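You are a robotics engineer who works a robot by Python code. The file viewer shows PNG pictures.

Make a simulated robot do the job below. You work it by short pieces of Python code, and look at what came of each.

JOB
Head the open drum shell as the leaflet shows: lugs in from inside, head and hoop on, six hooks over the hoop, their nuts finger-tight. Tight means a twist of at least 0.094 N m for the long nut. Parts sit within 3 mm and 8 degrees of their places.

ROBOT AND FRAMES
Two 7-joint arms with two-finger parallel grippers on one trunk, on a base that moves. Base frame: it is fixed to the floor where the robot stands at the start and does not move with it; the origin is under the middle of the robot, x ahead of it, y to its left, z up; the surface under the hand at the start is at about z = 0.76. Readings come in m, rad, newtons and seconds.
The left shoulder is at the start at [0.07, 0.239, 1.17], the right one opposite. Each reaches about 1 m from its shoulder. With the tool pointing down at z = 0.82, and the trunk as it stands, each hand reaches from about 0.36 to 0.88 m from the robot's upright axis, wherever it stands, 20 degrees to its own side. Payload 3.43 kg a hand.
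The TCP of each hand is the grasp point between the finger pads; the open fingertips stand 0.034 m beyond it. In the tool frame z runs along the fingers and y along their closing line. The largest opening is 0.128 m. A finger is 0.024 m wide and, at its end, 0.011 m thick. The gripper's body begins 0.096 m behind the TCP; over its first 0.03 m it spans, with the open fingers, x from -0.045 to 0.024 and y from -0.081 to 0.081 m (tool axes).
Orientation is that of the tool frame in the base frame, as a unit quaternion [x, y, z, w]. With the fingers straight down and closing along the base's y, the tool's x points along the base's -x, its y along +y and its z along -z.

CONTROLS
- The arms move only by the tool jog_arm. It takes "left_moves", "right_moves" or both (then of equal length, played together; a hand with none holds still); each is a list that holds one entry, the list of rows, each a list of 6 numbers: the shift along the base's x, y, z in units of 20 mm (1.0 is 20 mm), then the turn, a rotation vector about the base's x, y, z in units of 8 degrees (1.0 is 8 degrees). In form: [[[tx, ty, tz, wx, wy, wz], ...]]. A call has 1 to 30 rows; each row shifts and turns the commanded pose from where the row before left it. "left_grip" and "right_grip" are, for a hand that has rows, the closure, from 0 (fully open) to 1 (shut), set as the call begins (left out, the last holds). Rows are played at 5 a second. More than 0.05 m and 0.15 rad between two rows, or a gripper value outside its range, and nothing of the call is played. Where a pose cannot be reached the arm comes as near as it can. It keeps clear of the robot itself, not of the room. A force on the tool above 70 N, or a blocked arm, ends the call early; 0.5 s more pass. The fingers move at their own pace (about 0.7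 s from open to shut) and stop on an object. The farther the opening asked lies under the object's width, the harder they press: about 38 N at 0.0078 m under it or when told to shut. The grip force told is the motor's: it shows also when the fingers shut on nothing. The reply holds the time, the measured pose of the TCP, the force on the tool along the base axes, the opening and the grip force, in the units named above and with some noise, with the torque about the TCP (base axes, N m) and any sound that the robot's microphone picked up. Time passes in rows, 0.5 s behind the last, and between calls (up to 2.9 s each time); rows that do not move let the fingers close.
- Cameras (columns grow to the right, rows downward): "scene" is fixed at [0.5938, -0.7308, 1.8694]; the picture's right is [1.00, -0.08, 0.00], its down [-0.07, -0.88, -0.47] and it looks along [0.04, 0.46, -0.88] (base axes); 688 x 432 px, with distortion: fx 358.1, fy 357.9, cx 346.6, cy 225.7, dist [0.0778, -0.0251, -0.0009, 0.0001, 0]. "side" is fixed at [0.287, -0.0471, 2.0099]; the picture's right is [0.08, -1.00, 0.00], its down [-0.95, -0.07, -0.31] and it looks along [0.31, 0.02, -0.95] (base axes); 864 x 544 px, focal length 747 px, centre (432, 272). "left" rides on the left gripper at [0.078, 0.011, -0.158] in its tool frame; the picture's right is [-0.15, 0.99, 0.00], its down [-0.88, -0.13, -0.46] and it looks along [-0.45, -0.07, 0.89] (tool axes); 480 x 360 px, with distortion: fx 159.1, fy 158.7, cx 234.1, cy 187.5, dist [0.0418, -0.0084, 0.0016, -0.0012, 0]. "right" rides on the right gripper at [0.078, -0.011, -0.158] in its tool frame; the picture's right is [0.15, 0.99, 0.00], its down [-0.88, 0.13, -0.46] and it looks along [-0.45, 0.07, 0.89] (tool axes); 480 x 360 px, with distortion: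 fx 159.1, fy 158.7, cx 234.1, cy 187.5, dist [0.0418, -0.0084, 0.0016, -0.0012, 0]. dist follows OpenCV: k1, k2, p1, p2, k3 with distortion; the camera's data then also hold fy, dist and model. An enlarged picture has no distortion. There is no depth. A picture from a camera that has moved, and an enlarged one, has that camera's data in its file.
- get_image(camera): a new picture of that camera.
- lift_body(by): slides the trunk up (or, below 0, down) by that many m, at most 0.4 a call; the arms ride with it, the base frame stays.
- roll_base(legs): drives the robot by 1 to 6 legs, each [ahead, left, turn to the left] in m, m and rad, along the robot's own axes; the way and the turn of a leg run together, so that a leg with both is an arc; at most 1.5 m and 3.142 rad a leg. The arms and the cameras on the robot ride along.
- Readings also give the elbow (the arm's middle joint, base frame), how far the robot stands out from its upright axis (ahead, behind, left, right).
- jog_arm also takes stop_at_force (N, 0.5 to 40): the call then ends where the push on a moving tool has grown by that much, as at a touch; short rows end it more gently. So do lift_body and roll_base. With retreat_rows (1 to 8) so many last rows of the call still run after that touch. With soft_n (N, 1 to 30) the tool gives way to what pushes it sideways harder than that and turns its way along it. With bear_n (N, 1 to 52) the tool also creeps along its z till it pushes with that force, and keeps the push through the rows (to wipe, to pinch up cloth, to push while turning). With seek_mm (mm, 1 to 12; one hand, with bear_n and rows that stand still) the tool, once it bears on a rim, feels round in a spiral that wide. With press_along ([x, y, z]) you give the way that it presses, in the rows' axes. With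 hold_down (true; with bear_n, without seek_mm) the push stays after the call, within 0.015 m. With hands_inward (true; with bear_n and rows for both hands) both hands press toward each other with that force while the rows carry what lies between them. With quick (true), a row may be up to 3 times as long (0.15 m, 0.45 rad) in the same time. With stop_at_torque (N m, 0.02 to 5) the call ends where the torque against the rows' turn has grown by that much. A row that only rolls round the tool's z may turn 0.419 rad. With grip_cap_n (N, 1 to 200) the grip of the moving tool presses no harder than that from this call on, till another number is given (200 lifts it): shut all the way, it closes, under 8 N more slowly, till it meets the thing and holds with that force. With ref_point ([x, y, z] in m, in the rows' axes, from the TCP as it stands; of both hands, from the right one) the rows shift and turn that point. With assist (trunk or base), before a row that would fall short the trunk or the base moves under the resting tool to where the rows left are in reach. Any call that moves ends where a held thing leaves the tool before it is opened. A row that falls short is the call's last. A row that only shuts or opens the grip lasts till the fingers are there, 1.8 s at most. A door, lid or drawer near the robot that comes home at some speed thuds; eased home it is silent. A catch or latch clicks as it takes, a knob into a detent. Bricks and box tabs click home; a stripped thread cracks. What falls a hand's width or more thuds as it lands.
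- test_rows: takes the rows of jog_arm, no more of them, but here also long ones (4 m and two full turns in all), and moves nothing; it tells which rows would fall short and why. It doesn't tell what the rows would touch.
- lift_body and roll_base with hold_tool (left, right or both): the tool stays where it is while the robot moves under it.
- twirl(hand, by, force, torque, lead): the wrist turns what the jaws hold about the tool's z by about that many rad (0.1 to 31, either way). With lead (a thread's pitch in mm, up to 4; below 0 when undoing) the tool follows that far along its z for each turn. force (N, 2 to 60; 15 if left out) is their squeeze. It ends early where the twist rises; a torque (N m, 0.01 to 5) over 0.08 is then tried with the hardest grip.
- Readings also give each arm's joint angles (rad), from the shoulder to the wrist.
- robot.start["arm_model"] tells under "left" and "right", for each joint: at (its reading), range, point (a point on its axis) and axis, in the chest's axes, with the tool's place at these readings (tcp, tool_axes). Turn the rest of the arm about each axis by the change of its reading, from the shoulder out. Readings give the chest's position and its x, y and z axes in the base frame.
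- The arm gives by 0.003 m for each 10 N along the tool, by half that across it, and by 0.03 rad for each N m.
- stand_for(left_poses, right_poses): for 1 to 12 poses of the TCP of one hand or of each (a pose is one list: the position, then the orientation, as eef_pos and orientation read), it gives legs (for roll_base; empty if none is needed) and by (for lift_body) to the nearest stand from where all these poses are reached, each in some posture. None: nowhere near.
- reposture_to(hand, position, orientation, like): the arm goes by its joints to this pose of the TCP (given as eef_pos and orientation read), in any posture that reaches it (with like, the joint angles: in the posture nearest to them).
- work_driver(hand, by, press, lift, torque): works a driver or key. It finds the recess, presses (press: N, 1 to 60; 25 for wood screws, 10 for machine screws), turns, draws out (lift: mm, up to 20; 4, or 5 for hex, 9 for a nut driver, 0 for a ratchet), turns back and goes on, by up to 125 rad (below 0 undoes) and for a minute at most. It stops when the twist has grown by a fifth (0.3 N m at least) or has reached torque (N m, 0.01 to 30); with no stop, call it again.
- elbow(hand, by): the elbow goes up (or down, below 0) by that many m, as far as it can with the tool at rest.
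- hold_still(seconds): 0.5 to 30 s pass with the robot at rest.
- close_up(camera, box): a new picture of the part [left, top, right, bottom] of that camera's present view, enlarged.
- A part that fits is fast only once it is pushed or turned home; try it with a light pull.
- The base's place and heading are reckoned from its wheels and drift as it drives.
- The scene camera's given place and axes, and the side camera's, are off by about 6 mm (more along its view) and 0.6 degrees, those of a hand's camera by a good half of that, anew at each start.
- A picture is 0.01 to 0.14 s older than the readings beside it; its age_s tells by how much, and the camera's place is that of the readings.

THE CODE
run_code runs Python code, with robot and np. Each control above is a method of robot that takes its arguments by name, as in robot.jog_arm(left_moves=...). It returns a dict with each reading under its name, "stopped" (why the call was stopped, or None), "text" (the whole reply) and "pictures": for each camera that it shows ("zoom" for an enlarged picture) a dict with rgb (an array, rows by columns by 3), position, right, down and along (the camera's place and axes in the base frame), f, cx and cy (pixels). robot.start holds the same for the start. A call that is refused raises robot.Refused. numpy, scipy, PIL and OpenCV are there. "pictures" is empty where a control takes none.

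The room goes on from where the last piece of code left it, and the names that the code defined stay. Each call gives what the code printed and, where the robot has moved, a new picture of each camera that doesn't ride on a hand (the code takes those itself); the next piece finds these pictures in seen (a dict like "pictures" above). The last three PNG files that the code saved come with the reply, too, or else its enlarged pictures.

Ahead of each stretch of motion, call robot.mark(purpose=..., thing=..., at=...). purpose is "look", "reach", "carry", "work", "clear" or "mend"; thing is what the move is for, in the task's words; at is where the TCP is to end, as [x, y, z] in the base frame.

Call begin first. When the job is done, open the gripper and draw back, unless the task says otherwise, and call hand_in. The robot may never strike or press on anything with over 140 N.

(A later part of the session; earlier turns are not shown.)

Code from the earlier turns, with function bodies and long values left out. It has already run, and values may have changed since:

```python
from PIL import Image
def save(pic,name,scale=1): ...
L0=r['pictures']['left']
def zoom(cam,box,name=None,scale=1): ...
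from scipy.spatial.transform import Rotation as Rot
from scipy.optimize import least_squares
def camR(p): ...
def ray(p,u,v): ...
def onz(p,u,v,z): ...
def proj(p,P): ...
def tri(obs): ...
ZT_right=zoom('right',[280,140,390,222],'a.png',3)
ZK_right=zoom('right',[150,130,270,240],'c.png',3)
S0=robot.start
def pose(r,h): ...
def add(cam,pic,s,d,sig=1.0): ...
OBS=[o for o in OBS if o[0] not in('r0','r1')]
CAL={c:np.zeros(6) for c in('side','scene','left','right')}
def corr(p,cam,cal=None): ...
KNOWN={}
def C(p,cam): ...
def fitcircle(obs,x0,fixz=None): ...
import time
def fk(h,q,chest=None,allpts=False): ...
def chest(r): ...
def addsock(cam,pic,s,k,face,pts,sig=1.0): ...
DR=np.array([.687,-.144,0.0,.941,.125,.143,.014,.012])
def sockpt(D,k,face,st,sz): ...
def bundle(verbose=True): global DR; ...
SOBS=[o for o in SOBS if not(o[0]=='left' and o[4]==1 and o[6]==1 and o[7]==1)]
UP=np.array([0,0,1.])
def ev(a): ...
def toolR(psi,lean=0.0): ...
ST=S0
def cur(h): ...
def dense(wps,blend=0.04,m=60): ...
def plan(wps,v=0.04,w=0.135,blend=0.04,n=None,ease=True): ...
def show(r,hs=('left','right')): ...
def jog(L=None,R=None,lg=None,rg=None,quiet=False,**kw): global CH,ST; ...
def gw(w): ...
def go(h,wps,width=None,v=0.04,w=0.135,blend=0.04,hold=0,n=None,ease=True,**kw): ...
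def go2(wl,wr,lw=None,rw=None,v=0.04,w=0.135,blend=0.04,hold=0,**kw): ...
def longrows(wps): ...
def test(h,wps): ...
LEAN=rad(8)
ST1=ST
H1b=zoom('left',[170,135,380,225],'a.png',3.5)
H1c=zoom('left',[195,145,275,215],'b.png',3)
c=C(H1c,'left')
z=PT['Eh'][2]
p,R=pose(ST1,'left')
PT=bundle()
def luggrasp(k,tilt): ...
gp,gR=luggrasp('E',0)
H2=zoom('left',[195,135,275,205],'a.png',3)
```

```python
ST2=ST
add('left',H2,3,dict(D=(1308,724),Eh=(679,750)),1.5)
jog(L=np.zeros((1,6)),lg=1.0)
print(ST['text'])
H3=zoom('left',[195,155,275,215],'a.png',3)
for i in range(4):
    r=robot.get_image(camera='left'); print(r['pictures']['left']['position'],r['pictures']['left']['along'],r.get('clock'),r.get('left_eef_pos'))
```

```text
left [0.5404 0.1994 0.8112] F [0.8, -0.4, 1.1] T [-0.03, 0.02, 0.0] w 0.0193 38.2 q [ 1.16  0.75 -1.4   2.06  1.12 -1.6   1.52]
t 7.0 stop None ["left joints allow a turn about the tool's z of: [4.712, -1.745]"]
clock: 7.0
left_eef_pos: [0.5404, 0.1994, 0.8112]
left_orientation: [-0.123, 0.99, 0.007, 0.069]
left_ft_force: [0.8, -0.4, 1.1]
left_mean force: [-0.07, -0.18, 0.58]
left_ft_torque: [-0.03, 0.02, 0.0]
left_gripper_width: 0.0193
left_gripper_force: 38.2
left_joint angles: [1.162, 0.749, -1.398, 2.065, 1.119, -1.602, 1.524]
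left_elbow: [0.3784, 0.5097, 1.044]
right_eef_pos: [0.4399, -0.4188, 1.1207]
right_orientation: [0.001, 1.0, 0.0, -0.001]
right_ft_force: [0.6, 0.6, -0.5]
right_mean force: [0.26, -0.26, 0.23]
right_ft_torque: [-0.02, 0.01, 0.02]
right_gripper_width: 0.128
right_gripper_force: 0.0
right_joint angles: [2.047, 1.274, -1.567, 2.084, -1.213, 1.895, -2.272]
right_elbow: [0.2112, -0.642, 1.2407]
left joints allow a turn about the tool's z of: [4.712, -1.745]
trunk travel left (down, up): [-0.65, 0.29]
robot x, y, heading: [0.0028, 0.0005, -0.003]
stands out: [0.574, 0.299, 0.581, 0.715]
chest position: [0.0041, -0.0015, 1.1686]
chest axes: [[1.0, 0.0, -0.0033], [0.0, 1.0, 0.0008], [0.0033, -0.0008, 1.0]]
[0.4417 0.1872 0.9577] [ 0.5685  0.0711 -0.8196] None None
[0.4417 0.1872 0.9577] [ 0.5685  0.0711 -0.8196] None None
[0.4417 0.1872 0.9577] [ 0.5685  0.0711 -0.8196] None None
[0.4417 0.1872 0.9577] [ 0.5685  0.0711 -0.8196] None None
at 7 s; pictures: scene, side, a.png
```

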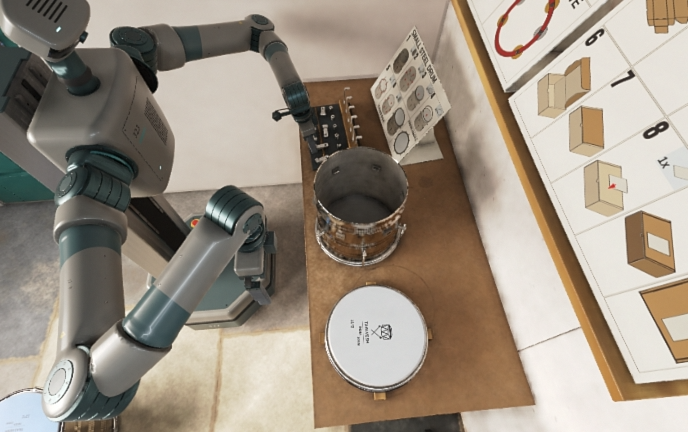

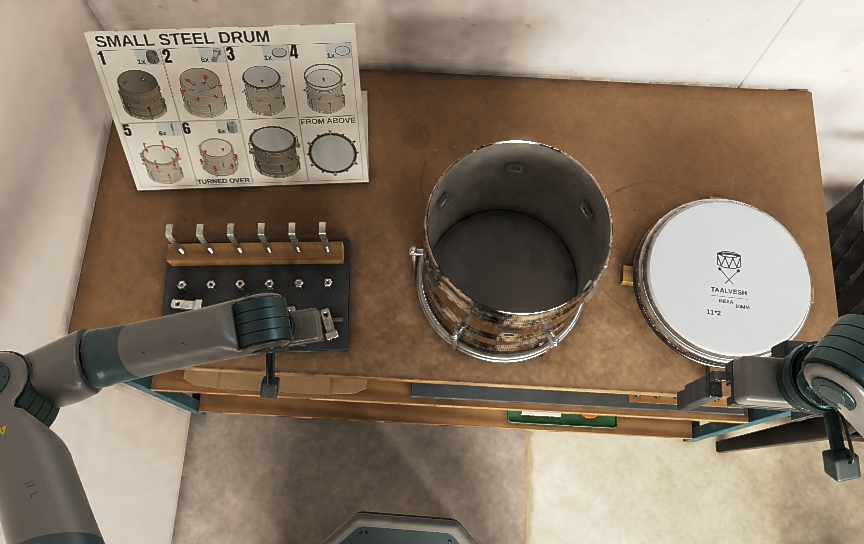

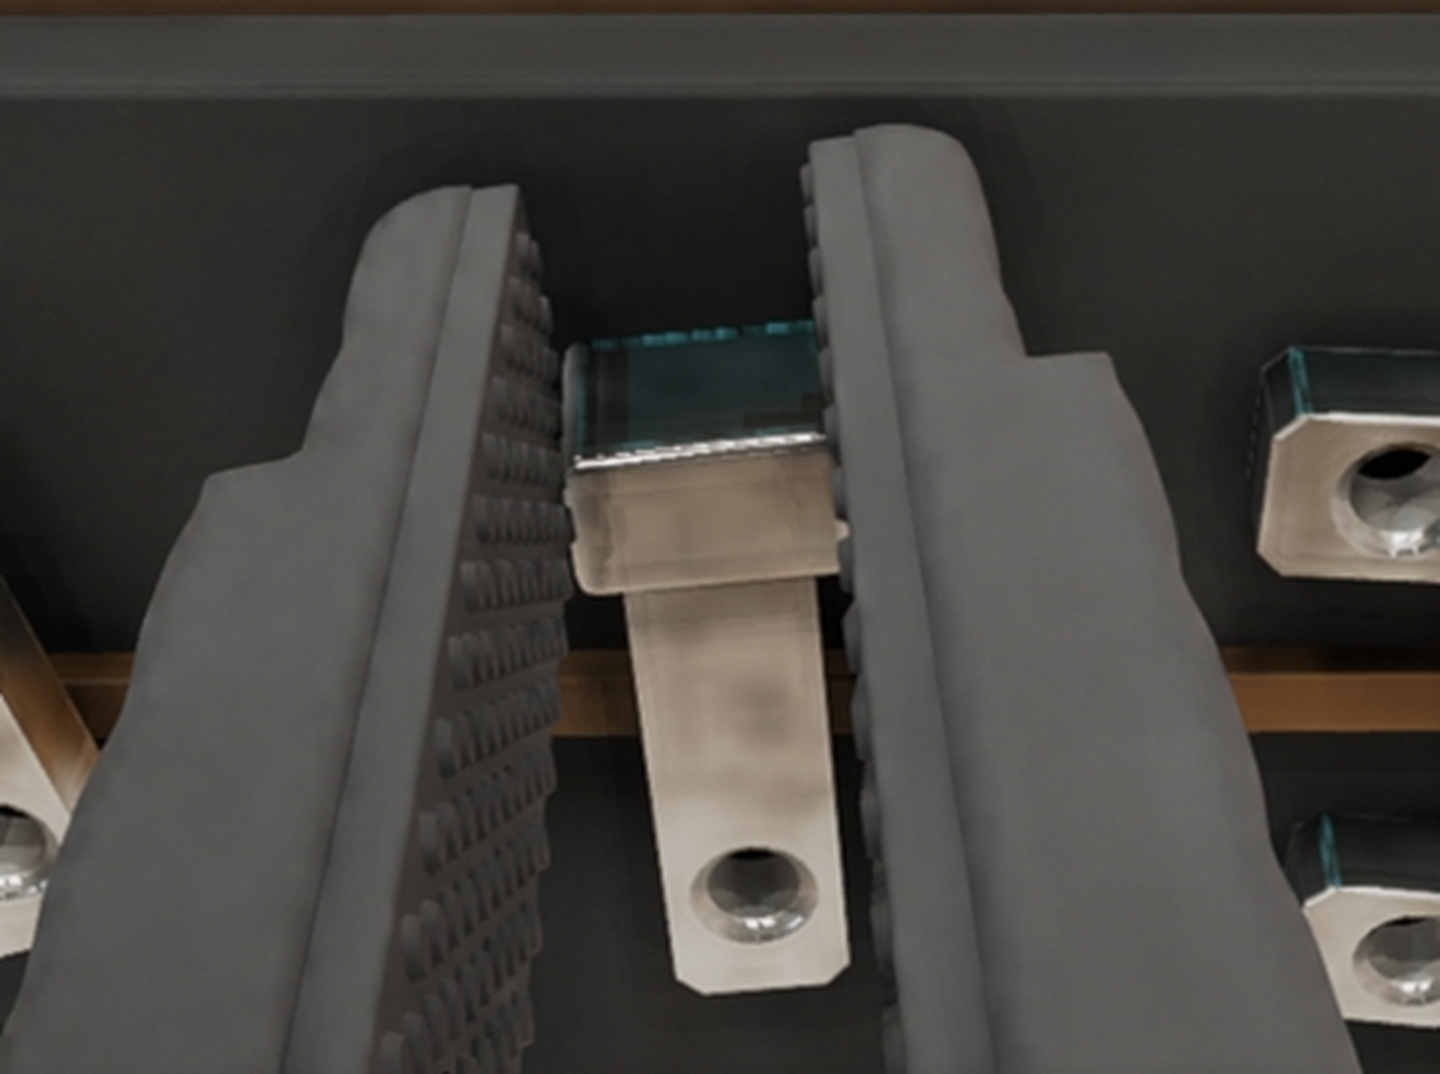

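```python
p,R=cur('left'); c=C(H3,'left')
hole=onz(c,755/3,895/3,0.7858); tipc=onz(c,762/3,988/3,0.7858); hf=onz(c,715/3,585/3,0.7898)
print(hole,tipc,hf,R.T@(hole-p),R.T@(tipc-p),R.T@(hf-p),R.T@UP)
LUGT=dict(hole=R.T@(hole-[0,0,.005]-p),up=R.T@UP)
Rt=toolR(DR[2],LEAN)
robot.mark(purpose='carry',thing='first lug',at=[0.745,-0.143,1.10])
go('left',[(p+[0,0,.10],R),(np.array([.60,.13,1.09]),Rt),(np.array([.665,.027,1.10]),Rt)],blend=0.08)
ST=robot.roll_base(legs=[[0.08,-0.17,0.0]]); CH=chest(ST); show(ST); print(ST['robot x, y, heading'])
H4=zoom('left',[120,120,360,300],'a.png',3)
```

```text
[0.5903 0.2109 0.7858] [0.6002 0.2125 0.7858] [0.5581 0.2043 0.7898] [-0.0472 -0.001   0.0322] [-0.057  -0.0018  0.0336] [-0.0153  0.0005  0.0237] [-0.1383 -0.0031 -0.9904]
left [0.6666 0.0261 1.0983] F [0.0, -0.4, -0.5] T [0.0, 0.02, 0.01] w 0.0193 38.3 q [ 1.76  0.27 -1.41  1.45  1.59 -1.75  1.19]
t 10.0 stop None ["left joints allow a turn about the tool's z of: [4.189, -1.745]"]
left [ 0.7445 -0.1428  1.0974] F [0.1, 0.3, 0.2] T [-0.02, 0.03, -0.02] w 0.0193 38.1 q [ 1.76  0.27 -1.41  1.45  1.59 -1.75  1.19]
right [ 0.5173 -0.589   1.1219] F [-0.2, 0.2, 0.3] T [-0.02, -0.03, 0.01] w 0.128 0.1 q [ 2.07  1.27 -1.6   2.09 -1.21  1.89 -2.27]
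t 12.4 stop None []
[0.0761, -0.1624, 0.003]
at 12 s; pictures: scene, side, a.png
```

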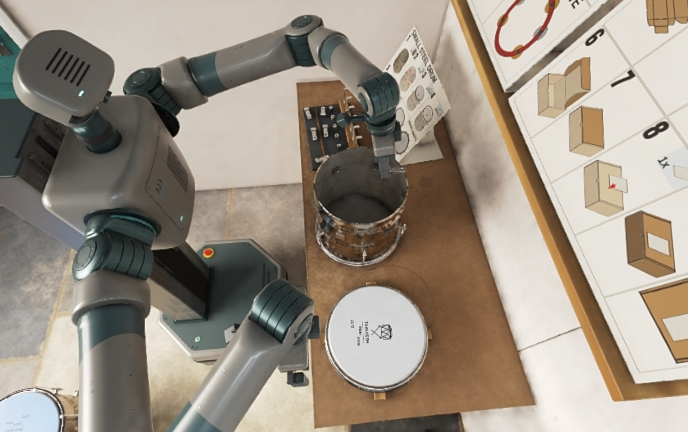

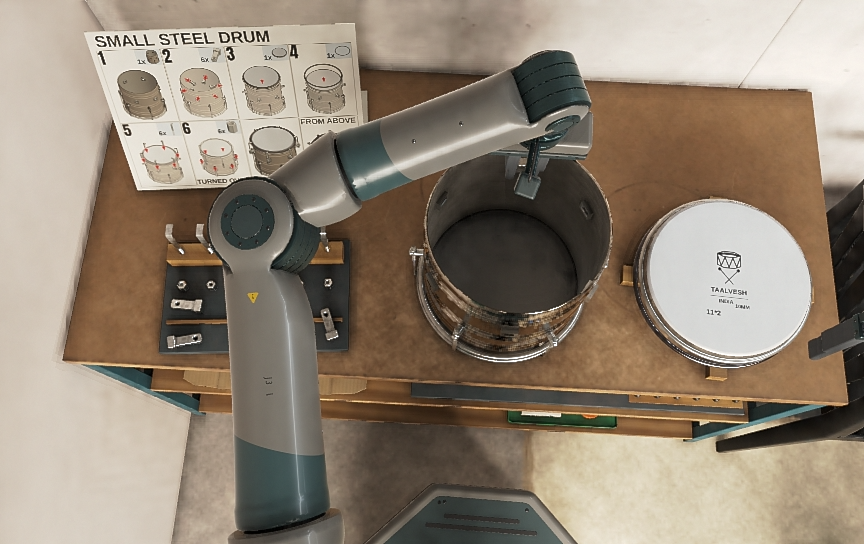

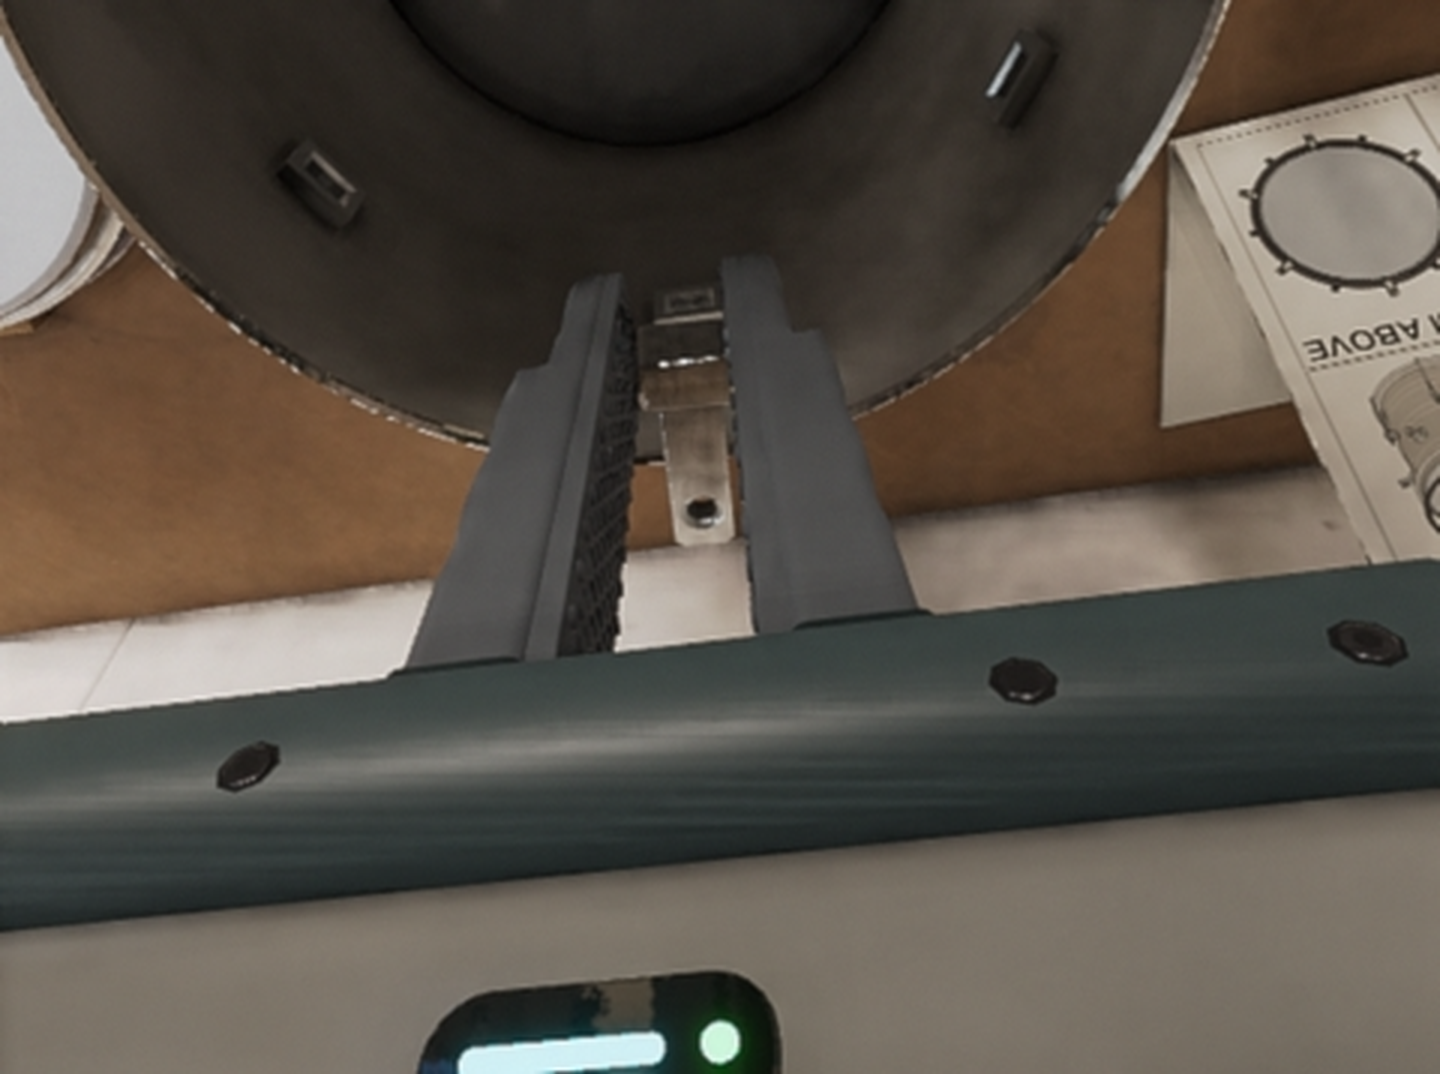

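```python
ST4=ST
def bright(pic,name,scale=3,g=0.55):
    a=np.asarray(pic['rgb']).astype(float)/255; a=a**g; lo,hi=np.percentile(a,[0.5,99.8]); a=np.clip((a-lo)/(hi-lo),0,1)
    im=Image.fromarray((a*255).astype(np.uint8)); im.resize((int(im.width*scale),int(im.height*scale)),Image.LANCZOS).save(name)
def sheet(pics,name,scale=2,g=None,cols=2):
    ims=[]
    for p in pics:
        a=np.asarray(p['rgb'] if isinstance(p,dict) else p).astype(float)/255
        if g: a=a**g; lo,hi=np.percentile(a,[0.5,99.8]); a=np.clip((a-lo)/(hi-lo),0,1)
        im=Image.fromarray((a*255).astype(np.uint8)); ims.append(im.resize((int(im.width*scale),int(im.height*scale)),Image.LANCZOS))
    W=max(i.width for i in ims);H=max(i.height for i in ims); W=-(-W//100)*100;H=-(-H//100)*100
    out=Image.new('RGB',(W*min(cols,len(ims)),H*(-(-len(ims)//cols))))
    for k,i in enumerate(ims): out.paste(i,(W*(k%cols),H*(k//cols)))
    out.save(name); return W,H
CAMSZ=dict(left=(480,360),right=(480,360),side=(864,544),scene=(688,432))
def zoomat(cam,P,w=None):
    full=robot.get_image(camera=cam)['pictures'][cam]; u,v=proj(corr(full,cam),P)[0]
    W,H=CAMSZ[cam]; w=w or W/6; h=w*H/W
    u=np.clip(u,w/2,W-w/2);v=np.clip(v,h/2,H-h/2)
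    return zoom(cam,[u-w/2,v-h/2,u+w/2,v+h/2])
K5=zoomat('left',sockpt(DR,5,0,0,0),40);K0=zoomat('left',sockpt(DR,0,0,0,0),40);K1=zoomat('left',sockpt(DR,1,0,0,0),40);K2=zoomat('left',sockpt(DR,2,0,0,0),40)
print(sheet([K5,K0,K1,K2],'a.png',1.6,0.6))
for p,k in((K5,5),(K0,0),(K1,1),(K2,2)): print(k,p['f'],(proj(C(p,'left'),[sockpt(DR,k,0,a,b) for a,b in((1,1),(-1,1),(-1,-1),(1,-1))])*1.6).round().tolist())
R4=zoomat('right',PT['b0'],80); save(R4,'b.png',2); print(proj(C(R4,'right'),[PT[k] for k in('b0','b1','g0','g1')])*2)
R4f=zoom('right',[150,120,400,300],'c.png',3)
```

```text
(800, 600)
5 1906.2 [[450.0, 419.0], [250.0, 234.0], [315.0, 158.0], [502.0, 336.0]]
0 1901.0 [[501.0, 317.0], [273.0, 350.0], [273.0, 256.0], [488.0, 225.0]]
1 1906.2 [[494.0, 192.0], [348.0, 441.0], [286.0, 372.0], [421.0, 134.0]]
2 1954.7 [[353.0, 64.0], [513.0, 443.0], [412.0, 480.0], [259.0, 132.0]]
[[480.6237 359.3901]
 [372.0947 342.9896]
 [471.2601 443.4512]
 [337.6728 425.6095]]
at 12 s; pictures: a.png, b.png, c.png
```

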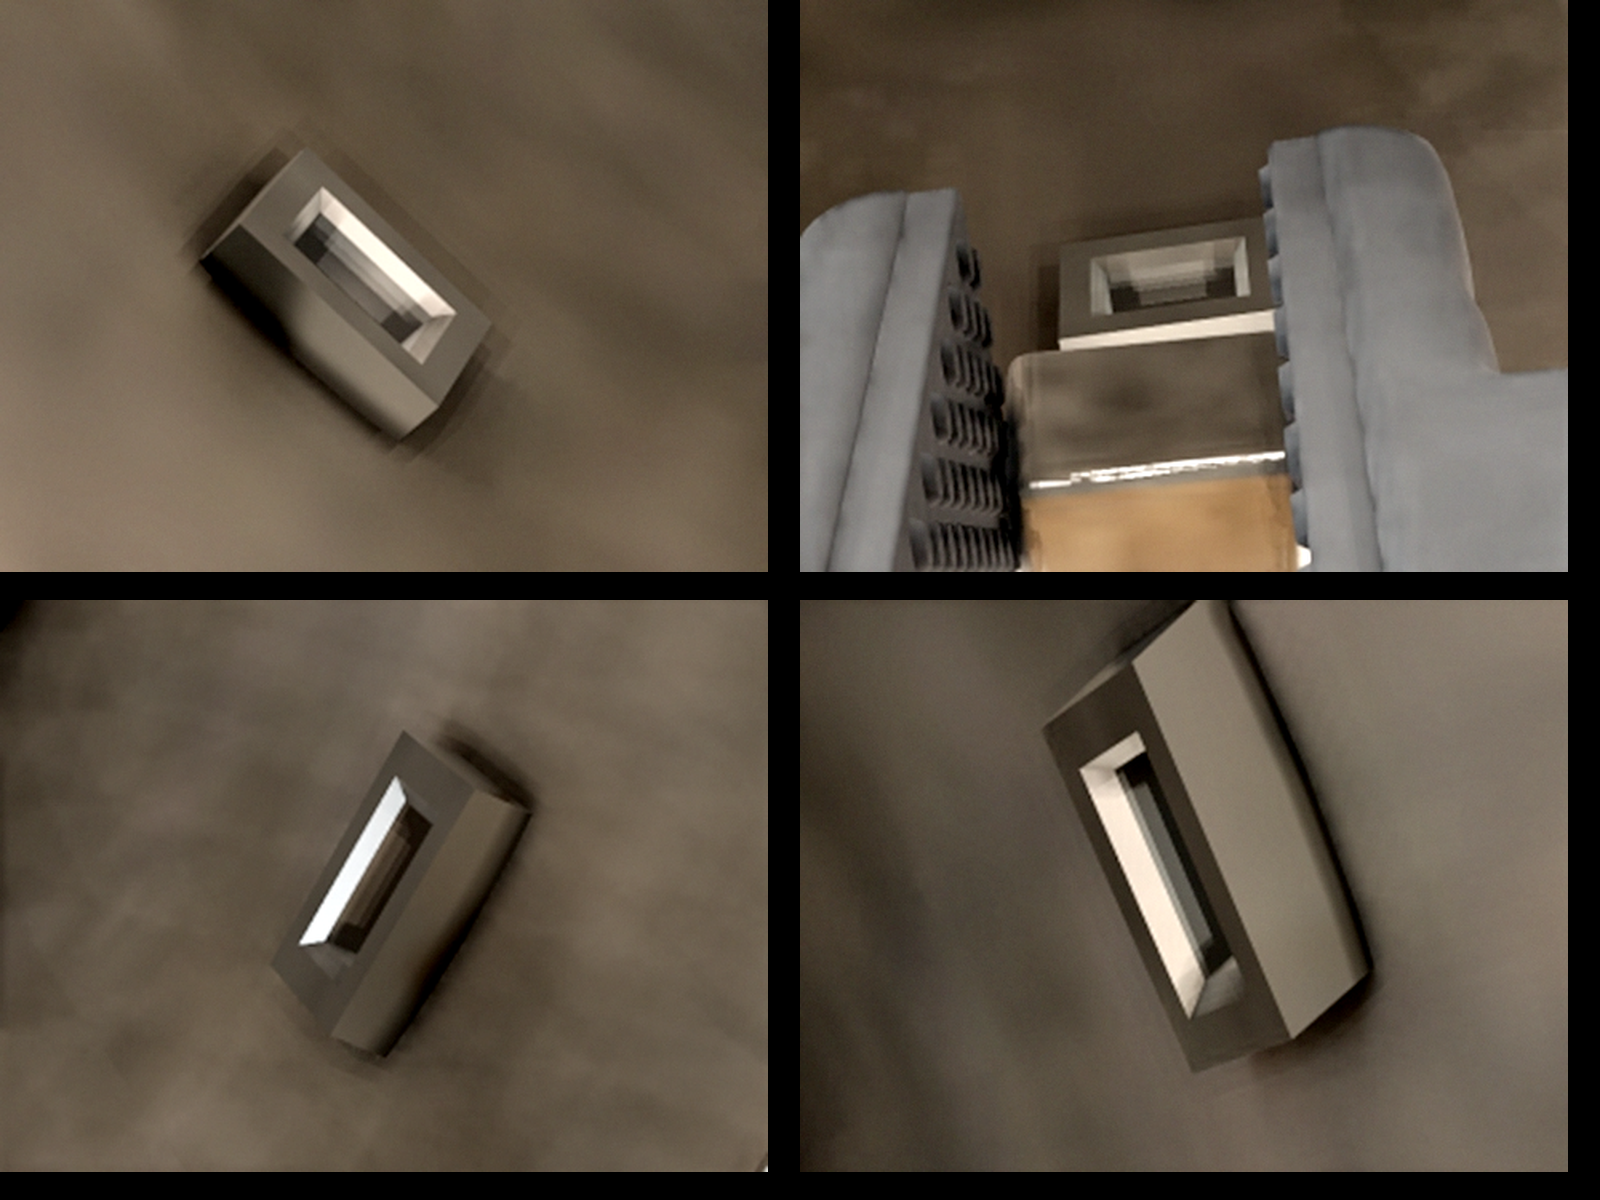

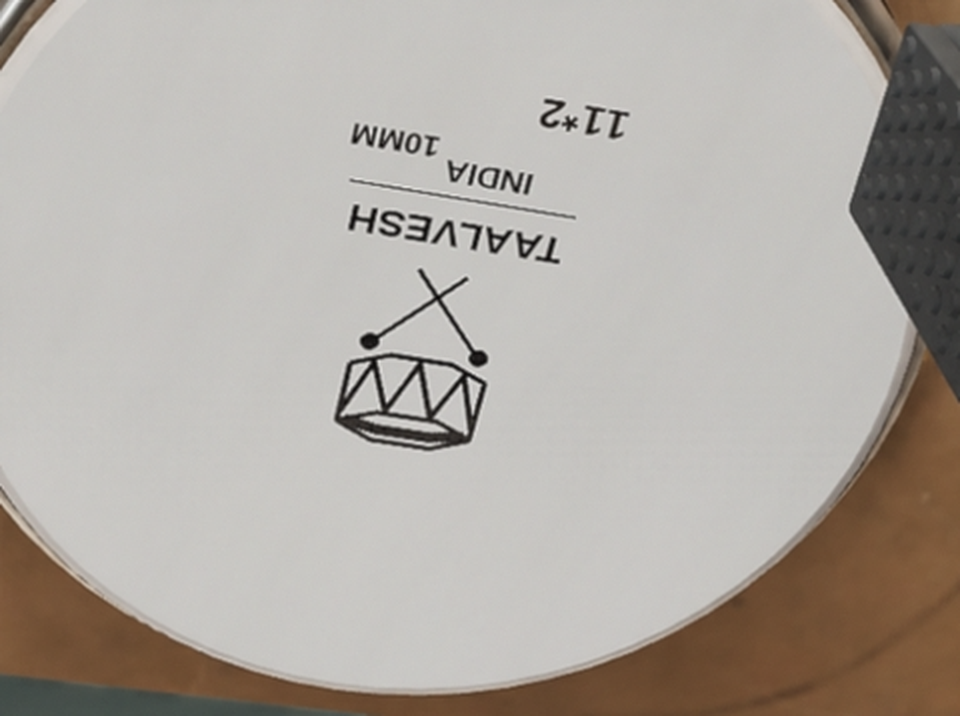

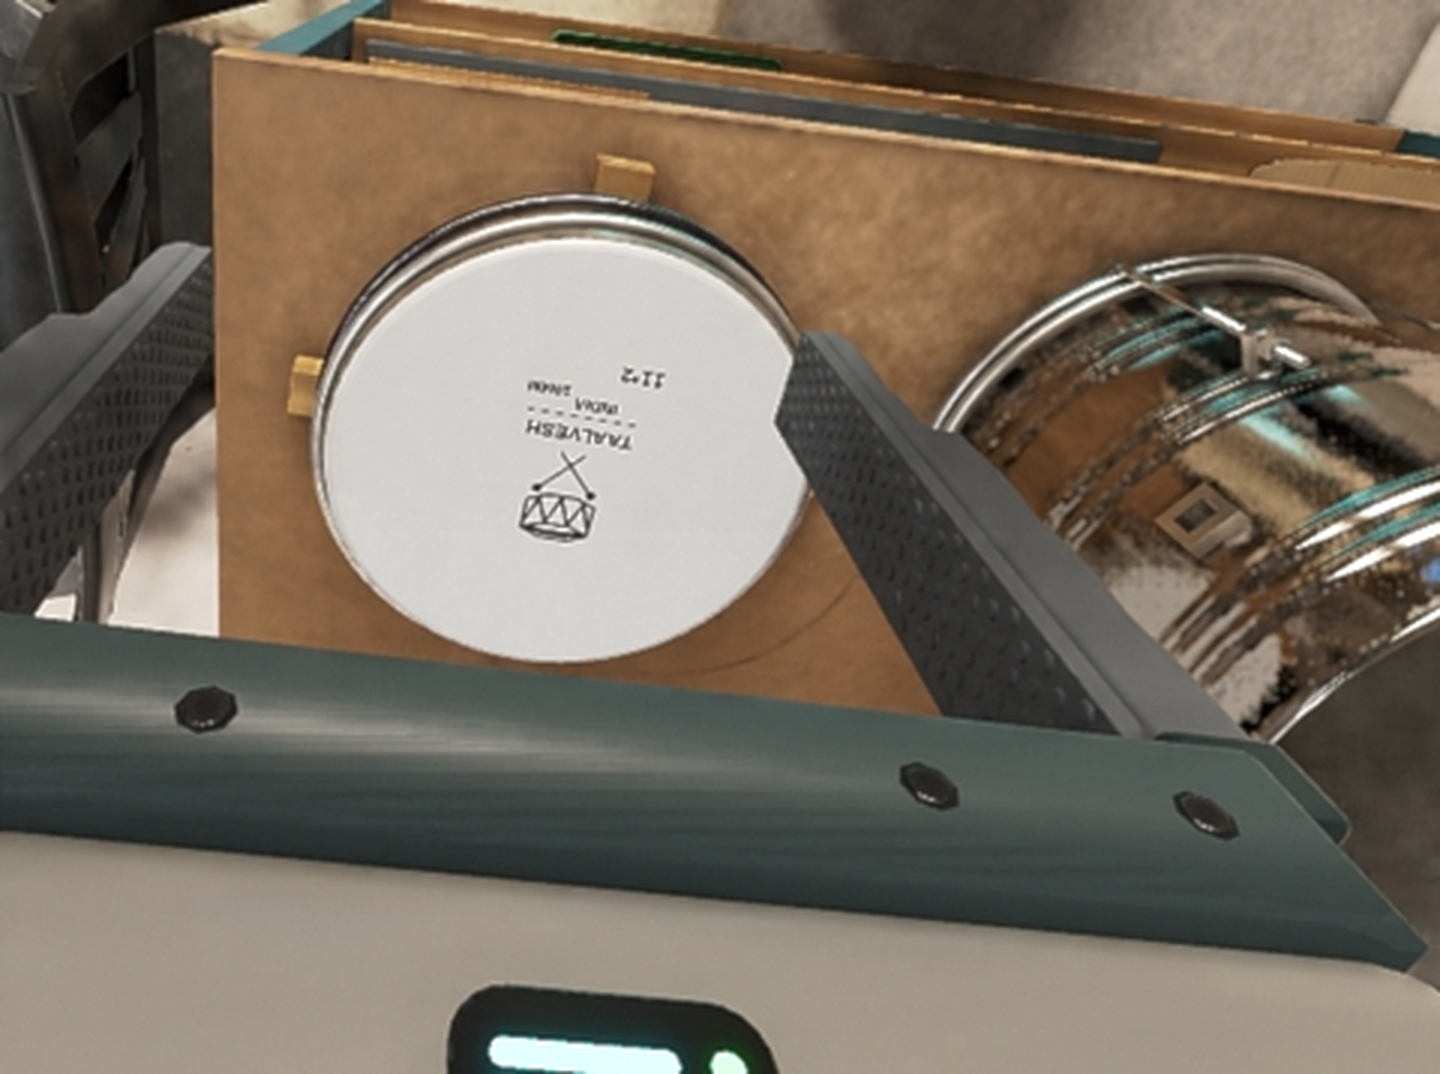

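```python
ODO={0:np.zeros(3),1:np.zeros(3)}; EPOCH=1; OC=np.array([.68,-.14,0])
def odoT(o): return Rot.from_rotvec([0,0,o[2]]).as_matrix(),np.array([o[0],o[1],0])
def corr(p,cam,cal=None,odo=None):
    c=CAL[cam] if cal is None else cal
    R=camR(p); q=dict(p); R2=Rot.from_rotvec(c[3:]).as_matrix()@R; pos=np.array(p['position'])+R.T@c[:3]
    if cam in('left','right'):
        A,d=odoT((odo or ODO)[p.get('ep',0)]); R2=R2@A.T; pos=A@(pos-OC)+OC+d
    q['right'],q['down'],q['along']=R2; q['position']=pos; return q
def zoom(cam,box,name=None,scale=1):
    r=robot.close_up(camera=cam,box=[float(b) for b in box]); p=dict(r['pictures']['zoom']); p['ep']=EPOCH; p['cam']=cam; p['st']={k:v for k,v in ST.items() if k!='pictures'}
    if name: save(p,name,scale)
    return p
def full(cam):
    p=dict(robot.get_image(camera=cam)['pictures'][cam]); p['ep']=EPOCH; p['cam']=cam; return p
def zoomat(cam,P,w=None,name=None,scale=2):
    u,v=proj(corr(full(cam),cam),P)[0]
    W,H=CAMSZ[cam]; w=w or W/6; h=w*H/W
    u=np.clip(u,w/2,W-w/2);v=np.clip(v,h/2,H-h/2)
    return zoom(cam,[u-w/2,v-h/2,u+w/2,v+h/2],name,scale)
def C(p,cam=None): return corr(p,cam or p['cam'])
for p in(K5,K0,K1,K2,R4,R4f,H4): p['ep']=1
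def wpose(r,h,ep=None,odo=None):
    p,R=pose(r,h); A,d=odoT((odo or ODO)[EPOCH if ep is None else ep]); return A@(p-OC)+OC+d,A@R
def cur(h): return wpose(ST,h)
_jog=jog
def jog(L=None,R=None,lg=None,rg=None,quiet=False,**kw):
    A=odoT(ODO[EPOCH])[0]
    f=lambda r: None if r is None else np.c_[np.asarray(r)[:,:3]@A,np.asarray(r)[:,3:]@A]
    return _jog(f(L),f(R),lg,rg,quiet,**kw)
TOBS=[] # tool-frame points seen by any camera: cam,pic,u,v,hand,state,ep,ptool,sig
addsock('left',K5,1.6,5,0,{(1,1):(439,405),(-1,1):(241,224),(-1,-1):(305,150),(1,-1):(494,325)},1.5)
addsock('left',K0,1.6,0,0,{(-1,1):(260,338),(-1,-1):(260,243)},1.5)
addsock('left',K1,1.6,1,0,{(1,1):(475,185),(-1,1):(333,434),(-1,-1):(271,363),(1,-1):(405,130)},1.5)
addsock('left',K2,1.6,2,0,{(1,1):(333,61),(-1,1):(490,438),(-1,-1):(394,473),(1,-1):(242,129)},2)
add('right',R4,2,dict(b0=(478,358),b1=(370,341),g0=(470,441),g1=(336,420)))
TOBS+=[('right',R4,908/2,25/2,'right',ST4,1,np.array([.012,.0647,.034]),2.),('right',R4,850/2,208/2,'right',ST4,1,np.array([-.012,.0647,.034]),2.),('right',ZK_right,490/3,292/3,'right',S0,0,np.array([.012,-.0647,.034]),1.5),('right',ZT_right,120/3,445/3,'right',S0,0,np.array([.012,.0647,.034]),1.5)]
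def bundle(verbose=True):
    global DR
    names=sorted({o[0] for o in OBS if o[0] not in KNOWN}); cams=list(CAL); eps=[e for e in ODO if e>0]; n0=32+3*len(eps)
    P0=np.array([tri([(corr(o[2],o[1]),o[3],o[4]) for o in OBS if o[0]==n])[0] for n in names])
    def res(x):
        cal={c:x[6*i:6*i+6] for i,c in enumerate(cams)}; D=x[24:32]; odo={0:np.zeros(3)}; odo.update({e:x[32+3*i:35+3*i] for i,e in enumerate(eps)})
        P=dict(zip(names,x[n0:].reshape(-1,3))); P.update(KNOWN)
        out=[];cache={}
        def cp(p,c):
            if id(p) not in cache: cache[id(p)]=corr(p,c,cal[c],odo)
            return cache[id(p)]
        for n,c,p,u,v,s in OBS: out+=list((proj(cp(p,c),P[n])[0]-[u,v])/s)
        for c,p,u,v,k,f,st,sz,s in SOBS: out+=list((proj(cp(p,c),sockpt(D,k,f,st,sz))[0]-[u,v])/s)
        for c,p,u,v,h,st,ep,pt,s in TOBS:
            a,b=wpose(st,h,ep,odo); out+=list((proj(cp(p,c),a+b@pt)[0]-[u,v])/s)
        for c in cams:
            k=1 if c in('side','scene') else .55
            out+=list(cal[c][:3]/(np.array([.004,.004,.007])*k))+list(cal[c][3:]/(np.radians(.4)*k))
        for e in eps: out+=list(odo[e]/.01)
        return np.array(out)
    s=least_squares(res,np.r_[np.concatenate([CAL[c] for c in cams]),DR,np.concatenate([ODO[e] for e in eps]),P0.ravel()],x_scale=1e-3,loss='soft_l1',f_scale=2,max_nfev=15)
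    for i,c in enumerate(cams): CAL[c]=s.x[6*i:6*i+6]; print(c,CAL[c][:3]*1000,np.degrees(CAL[c][3:]))
    for i,e in enumerate(eps): ODO[e]=s.x[32+3*i:35+3*i]
    DR=s.x[24:32]; print('DR',DR,np.degrees(DR[2]),'ODO',ODO)
    r=res(s.x)[:2*(len(OBS)+len(SOBS)+len(TOBS))].reshape(-1,2); lab=[(o[0],o[1]) for o in OBS]+[(o[0],)+o[4:8] for o in SOBS]+[(o[0],'tool',i) for i,o in enumerate(TOBS)]
    print('rms',np.sqrt((r**2).mean()),[(o,e.round(1)) for o,e in zip(lab,r) if np.abs(e).max()>2])
    return dict(zip(names,s.x[n0:].reshape(-1,3)))
t=time.time(); PT=bundle(); print(time.time()-t); print(PT['E'],PT['Eh'],cur('left'))
p,R=cur('left'); hp=p+R@LUGT['hole']
G1=zoomat('scene',hp,70,'a.png',2); print(proj(C(G1),[hp+[0,0,.005]])*2)
```

```text
side [ 0.9155 -2.6248 -3.2271] [ 0.3586 -0.1872  0.0208]
scene [-0.4724  2.1048  8.2712] [-0.6391 -0.2917  0.1769]
left [1.2177 0.7789 1.5647] [-0.2295 -0.1159 -0.1386]
right [-3.4273 -2.9545  0.2312] [-0.0782 -0.2607 -0.2825]
DR [ 0.6852 -0.1439  0.0095  0.9409  0.1263  0.1422  0.0125  0.0108] 0.5415431427262034 ODO {0: array([0., 0., 0.]), 1: array([0.0007, 0.0007, 0.0003])}
rms 0.6532784770194618 [(('Fh', 'scene'), array([ 2.8, -0.2])), (('side', 0, 0, 1, 1), array([2.9, 0.2])), (('right', 3, 1, 1, 1), array([ 0.8, -3.1])), (('right', 3, 1, -1, -1), array([0.3, 2.5])), (('left', 1, 1, -1, -1), array([-1.5, -2. ])), (('right', 'tool', 1), array([-2.7,  2.7])), (('right', 'tool', 3), array([ 2. , -0.8]))]
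5.109299421310425
[0.5915 0.2108 0.7855] [0.5539 0.2015 0.7896] (array([ 0.7452, -0.142 ,  1.0974]), array([[-0.9902, -0.0081,  0.1396],
       [-0.0084,  1.    , -0.0014],
       [-0.1396, -0.0026, -0.9902]]))
[[693.4913 409.7122]]
at 12 s; pictures: a.png
```

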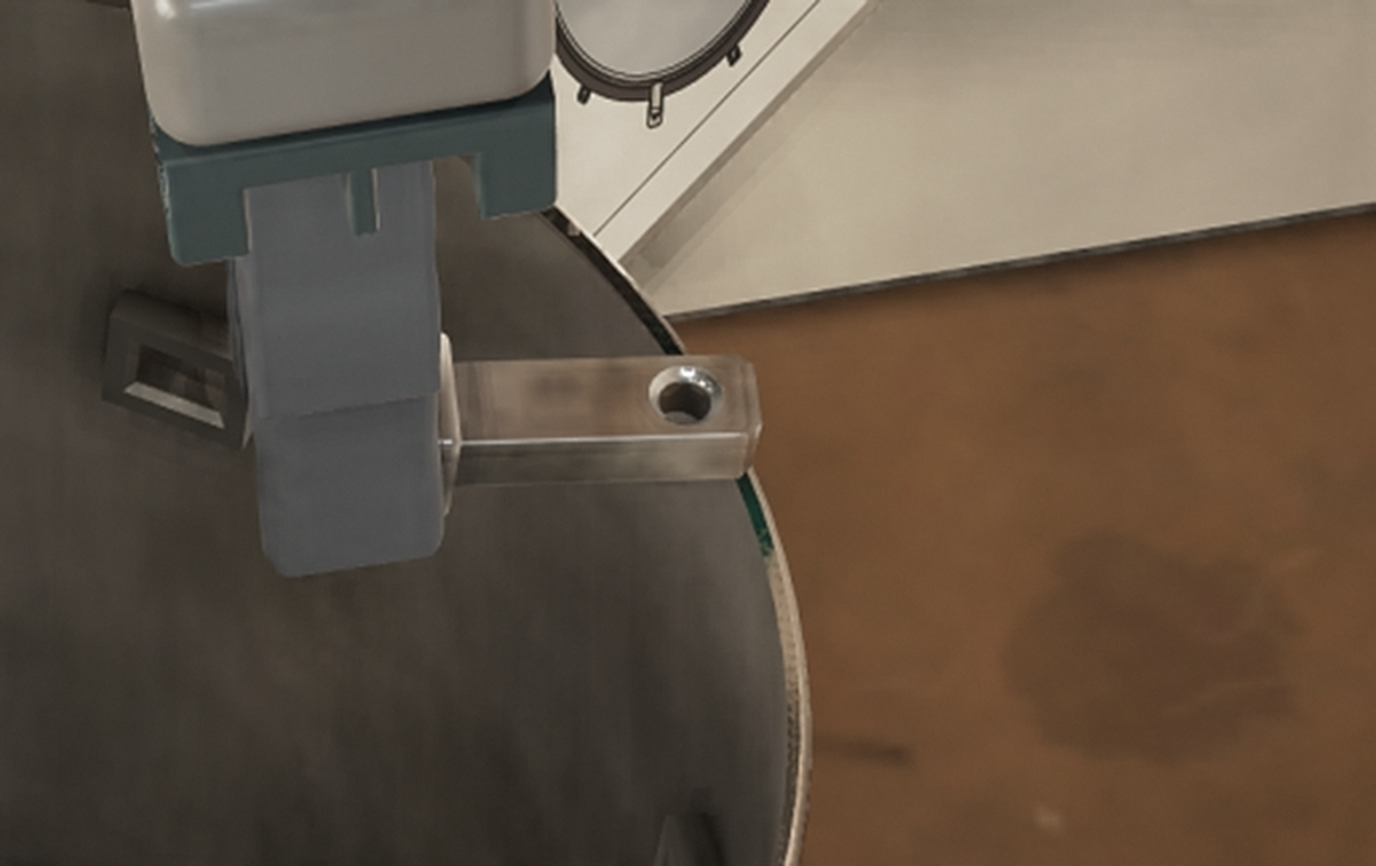

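```python
def sockframe(k):
    a=DR[2]+k*np.pi/3; return np.array([DR[0],DR[1],DR[3]])+ev(a)*DR[4],a
TIP=0.010  # hole centre to tip
def lugpose(k,depth):
    # depth: how far the tip is past the socket's inner face
    s,a=sockframe(k); e=ev(a); t=np.cross(UP,e)
    u=LUGT['up']/np.linalg.norm(LUGT['up']); ax=LUGT['ax']-u*(u@LUGT['ax']); ax/=np.linalg.norm(ax)
    R=np.c_[e,t,UP]@np.c_[ax,np.cross(u,ax),u].T
    return s+e*(depth-TIP)-R@LUGT['hole'],R
LUGT['ax']=np.array([-1.,-0.02,0])
tp,tR=lugpose(0,-0.005); print(tp)
robot.mark(purpose='carry',thing='first lug',at=tp.tolist())
go('left',[(tp+[-.004,0,.03],tR),(tp,tR)],v=0.03,hold=1)
p,R=cur('left'); print('err',p-tp,np.degrees(Rot.from_matrix(R@tR.T).as_rotvec()))
H5=zoom('left',[195,165,275,225]); bright(H5,'a.png',3,0.7)
print(proj(C(H5),[sockpt(DR,0,0,a,b) for a,b in((1,1),(-1,1),(-1,-1),(1,-1))]+[p+R@(LUGT['hole']+.005*LUGT['up'])])*3)
```

```text
[ 0.7453 -0.1433  0.9713]
left [ 0.7456 -0.1424  0.9696] F [-0.3, 0.5, -0.1] T [-0.01, 0.04, -0.03] w 0.0193 38.2 q [ 1.6   0.3  -1.5   1.53  1.46 -1.59  1.25]
t 14.3 stop None ["left joints allow a turn about the tool's z of: [4.189, -1.745]"]
err [ 0.001   0.0016 -0.0017] [-0.154   0.0416 -0.1888]
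[[896.9359 864.9739]
 [589.2305 898.482 ]
 [592.6214 722.0005]
 [878.2145 689.8535]
 [735.0965 687.0102]]
at 14 s; pictures: scene, side, a.png
```

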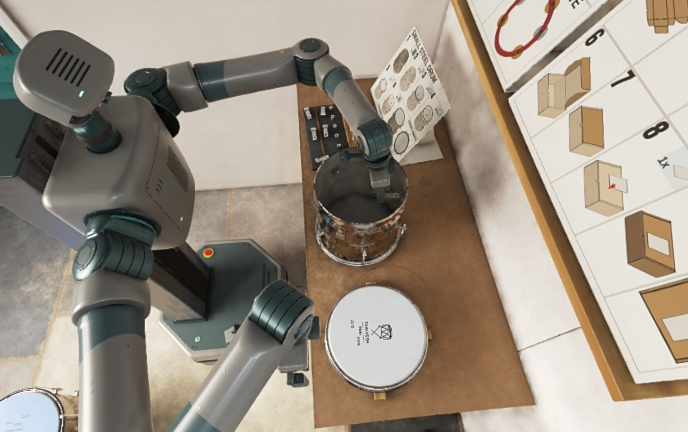

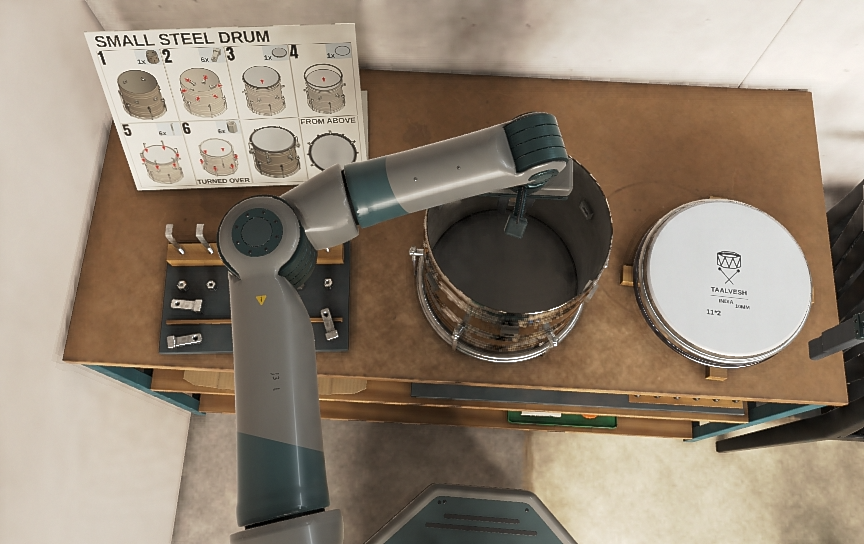

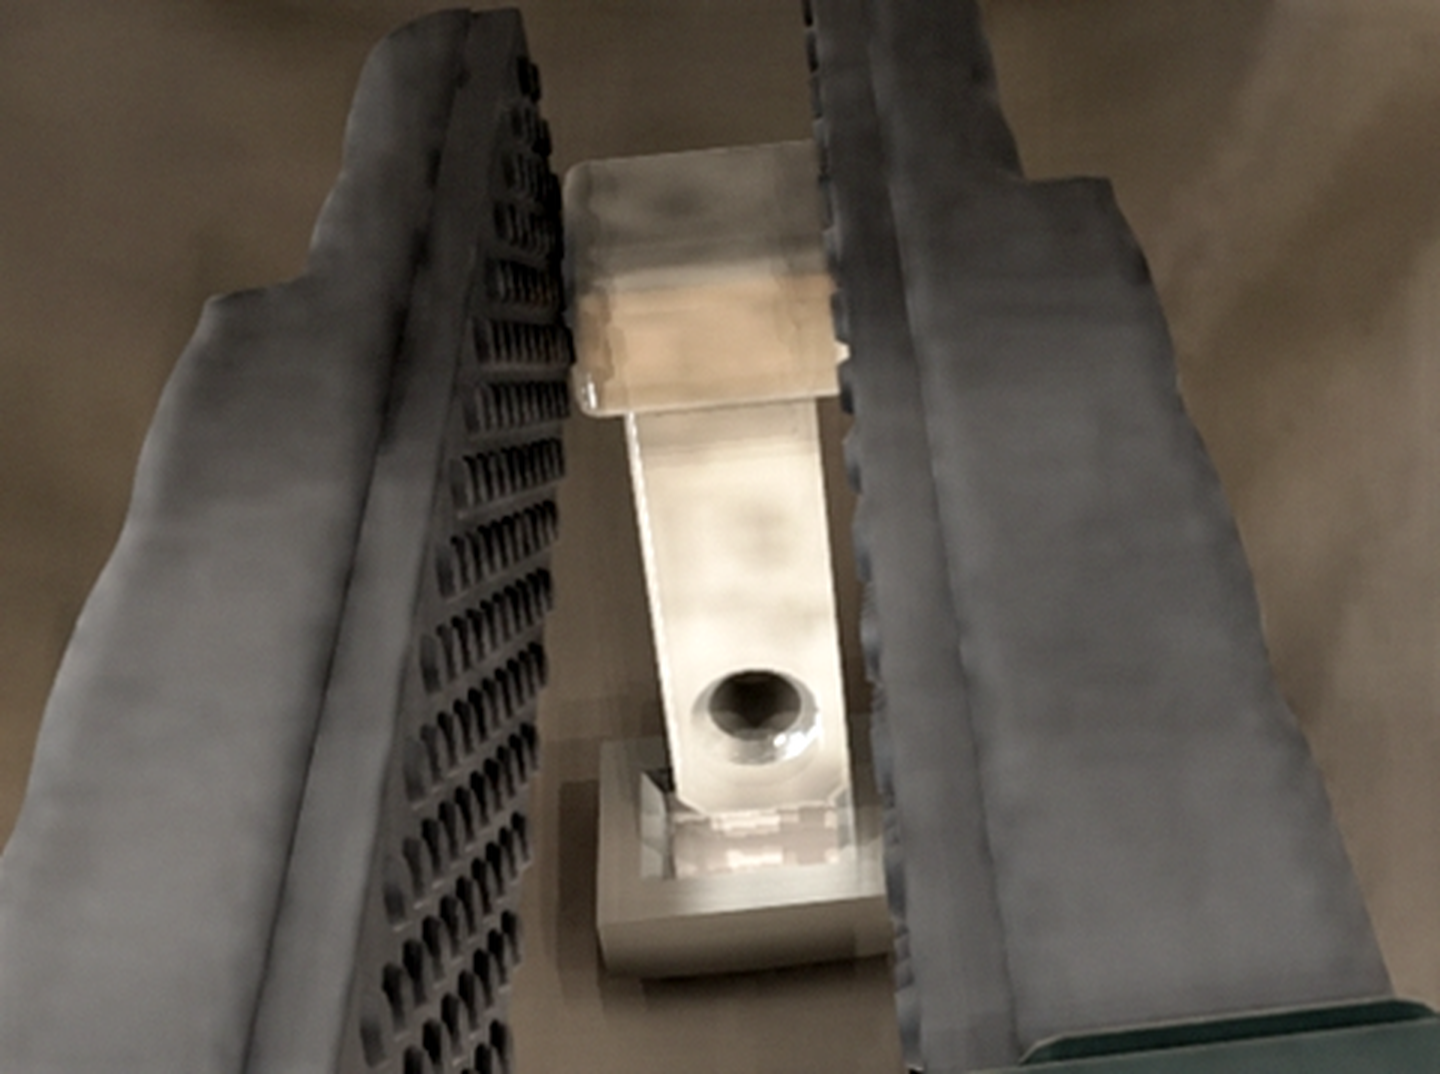

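```python
ST5=ST
def camintool(pic,st,h):
    p,R=pose(st,h); return R.T@(np.array(pic['position'])-p),np.degrees(Rot.from_matrix(camR(pic)@R).as_rotvec())
for pic,st in((L0,S0),(H1c,ST1),(H2,ST2),(K0,ST4),(H5,ST5)): print(camintool(pic,st,'left'))
print([ (q['f'],q['cx'],q['cy'],q['rgb'].shape) for q in (H3,H5)])
print(H3['position'],H3['along'],H3['right'])
q=zoom('left',[195,165,275,225]); print(camintool(q,ST,'left'),q['position'],H5['position'],q['along'],H5['along'])
print(ST['left_orientation'],ST['left_eef_pos'],LUGT)
```

```text
(array([ 0.0777,  0.0112, -0.1585]), array([ 20.062 ,  23.2853, -96.281 ]))
(array([ 0.0767,  0.0109, -0.1595]), array([ 19.9127,  23.2135, -96.3359]))
(array([ 0.0759,  0.0117, -0.158 ]), array([ 19.9884,  23.1557, -96.2992]))
(array([ 0.0776,  0.0117, -0.159 ]), array([ 20.2288,  22.9804, -96.3963]))
(array([ 0.0764,  0.0129, -0.1614]), array([ 20.0953,  23.161 , -96.4558]))
[(949.2, 234.3, 194.0, (358, 480, 3)), (949.2, 234.3, 134.5, (358, 480, 3))]
[0.4417 0.1872 0.9577] [ 0.5685  0.0711 -0.8196] [-0.0991  0.9949  0.0176]
(array([ 0.0764,  0.0129, -0.1614]), array([ 20.0953,  23.161 , -96.4558])) [ 0.6474 -0.1312  1.1189] [ 0.6474 -0.1312  1.1189] [ 0.5703 -0.0559 -0.8196] [ 0.5703 -0.0559 -0.8196]
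[-0.013, 0.998, -0.002, 0.069] [0.7456, -0.1424, 0.9696] {'hole': array([-0.0465, -0.001 ,  0.0372]), 'up': array([-0.1383, -0.0031, -0.9904]), 'ax': array([-1.  , -0.02,  0.  ])}
at 14 s; pictures: 070_zoom.png
```

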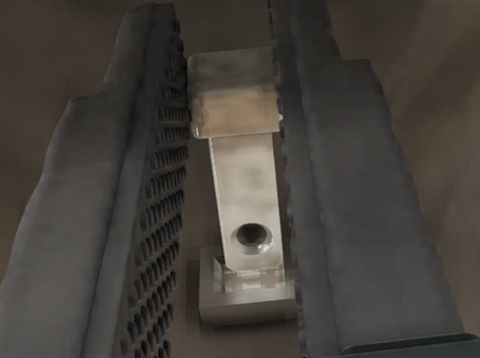

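```python
ST=robot.hold_still(seconds=0.5); show(ST,['left'])
q=zoom('left',[195,165,275,225]); print(camintool(q,ST,'left'),q['position'],q['along'])
print(ST['left_orientation'],ST['chest position'],ST5['chest position'],ST['chest axes'])
```

```text
left [ 0.7455 -0.1424  0.9697] F [0.8, 0.0, -0.2] T [0.01, 0.03, 0.03] w 0.0193 38.2 q [ 1.6   0.3  -1.5   1.53  1.46 -1.59  1.25]
t 14.8 stop None []
(array([ 0.0769,  0.0124, -0.1612]), array([ 20.3173,  23.1172, -96.3732])) [ 0.6472 -0.1312  1.1189] [ 0.5704 -0.0557 -0.8195]
[-0.012, 0.998, -0.003, 0.068] [0.0833, -0.1712, 1.1693] [0.0834, -0.1712, 1.1693] [[1.0, -0.0003, -0.004], [0.0004, 1.0, 0.0016], [0.004, -0.0016, 1.0]]
at 15 s; pictures: scene, side, 072_zoom.png
```

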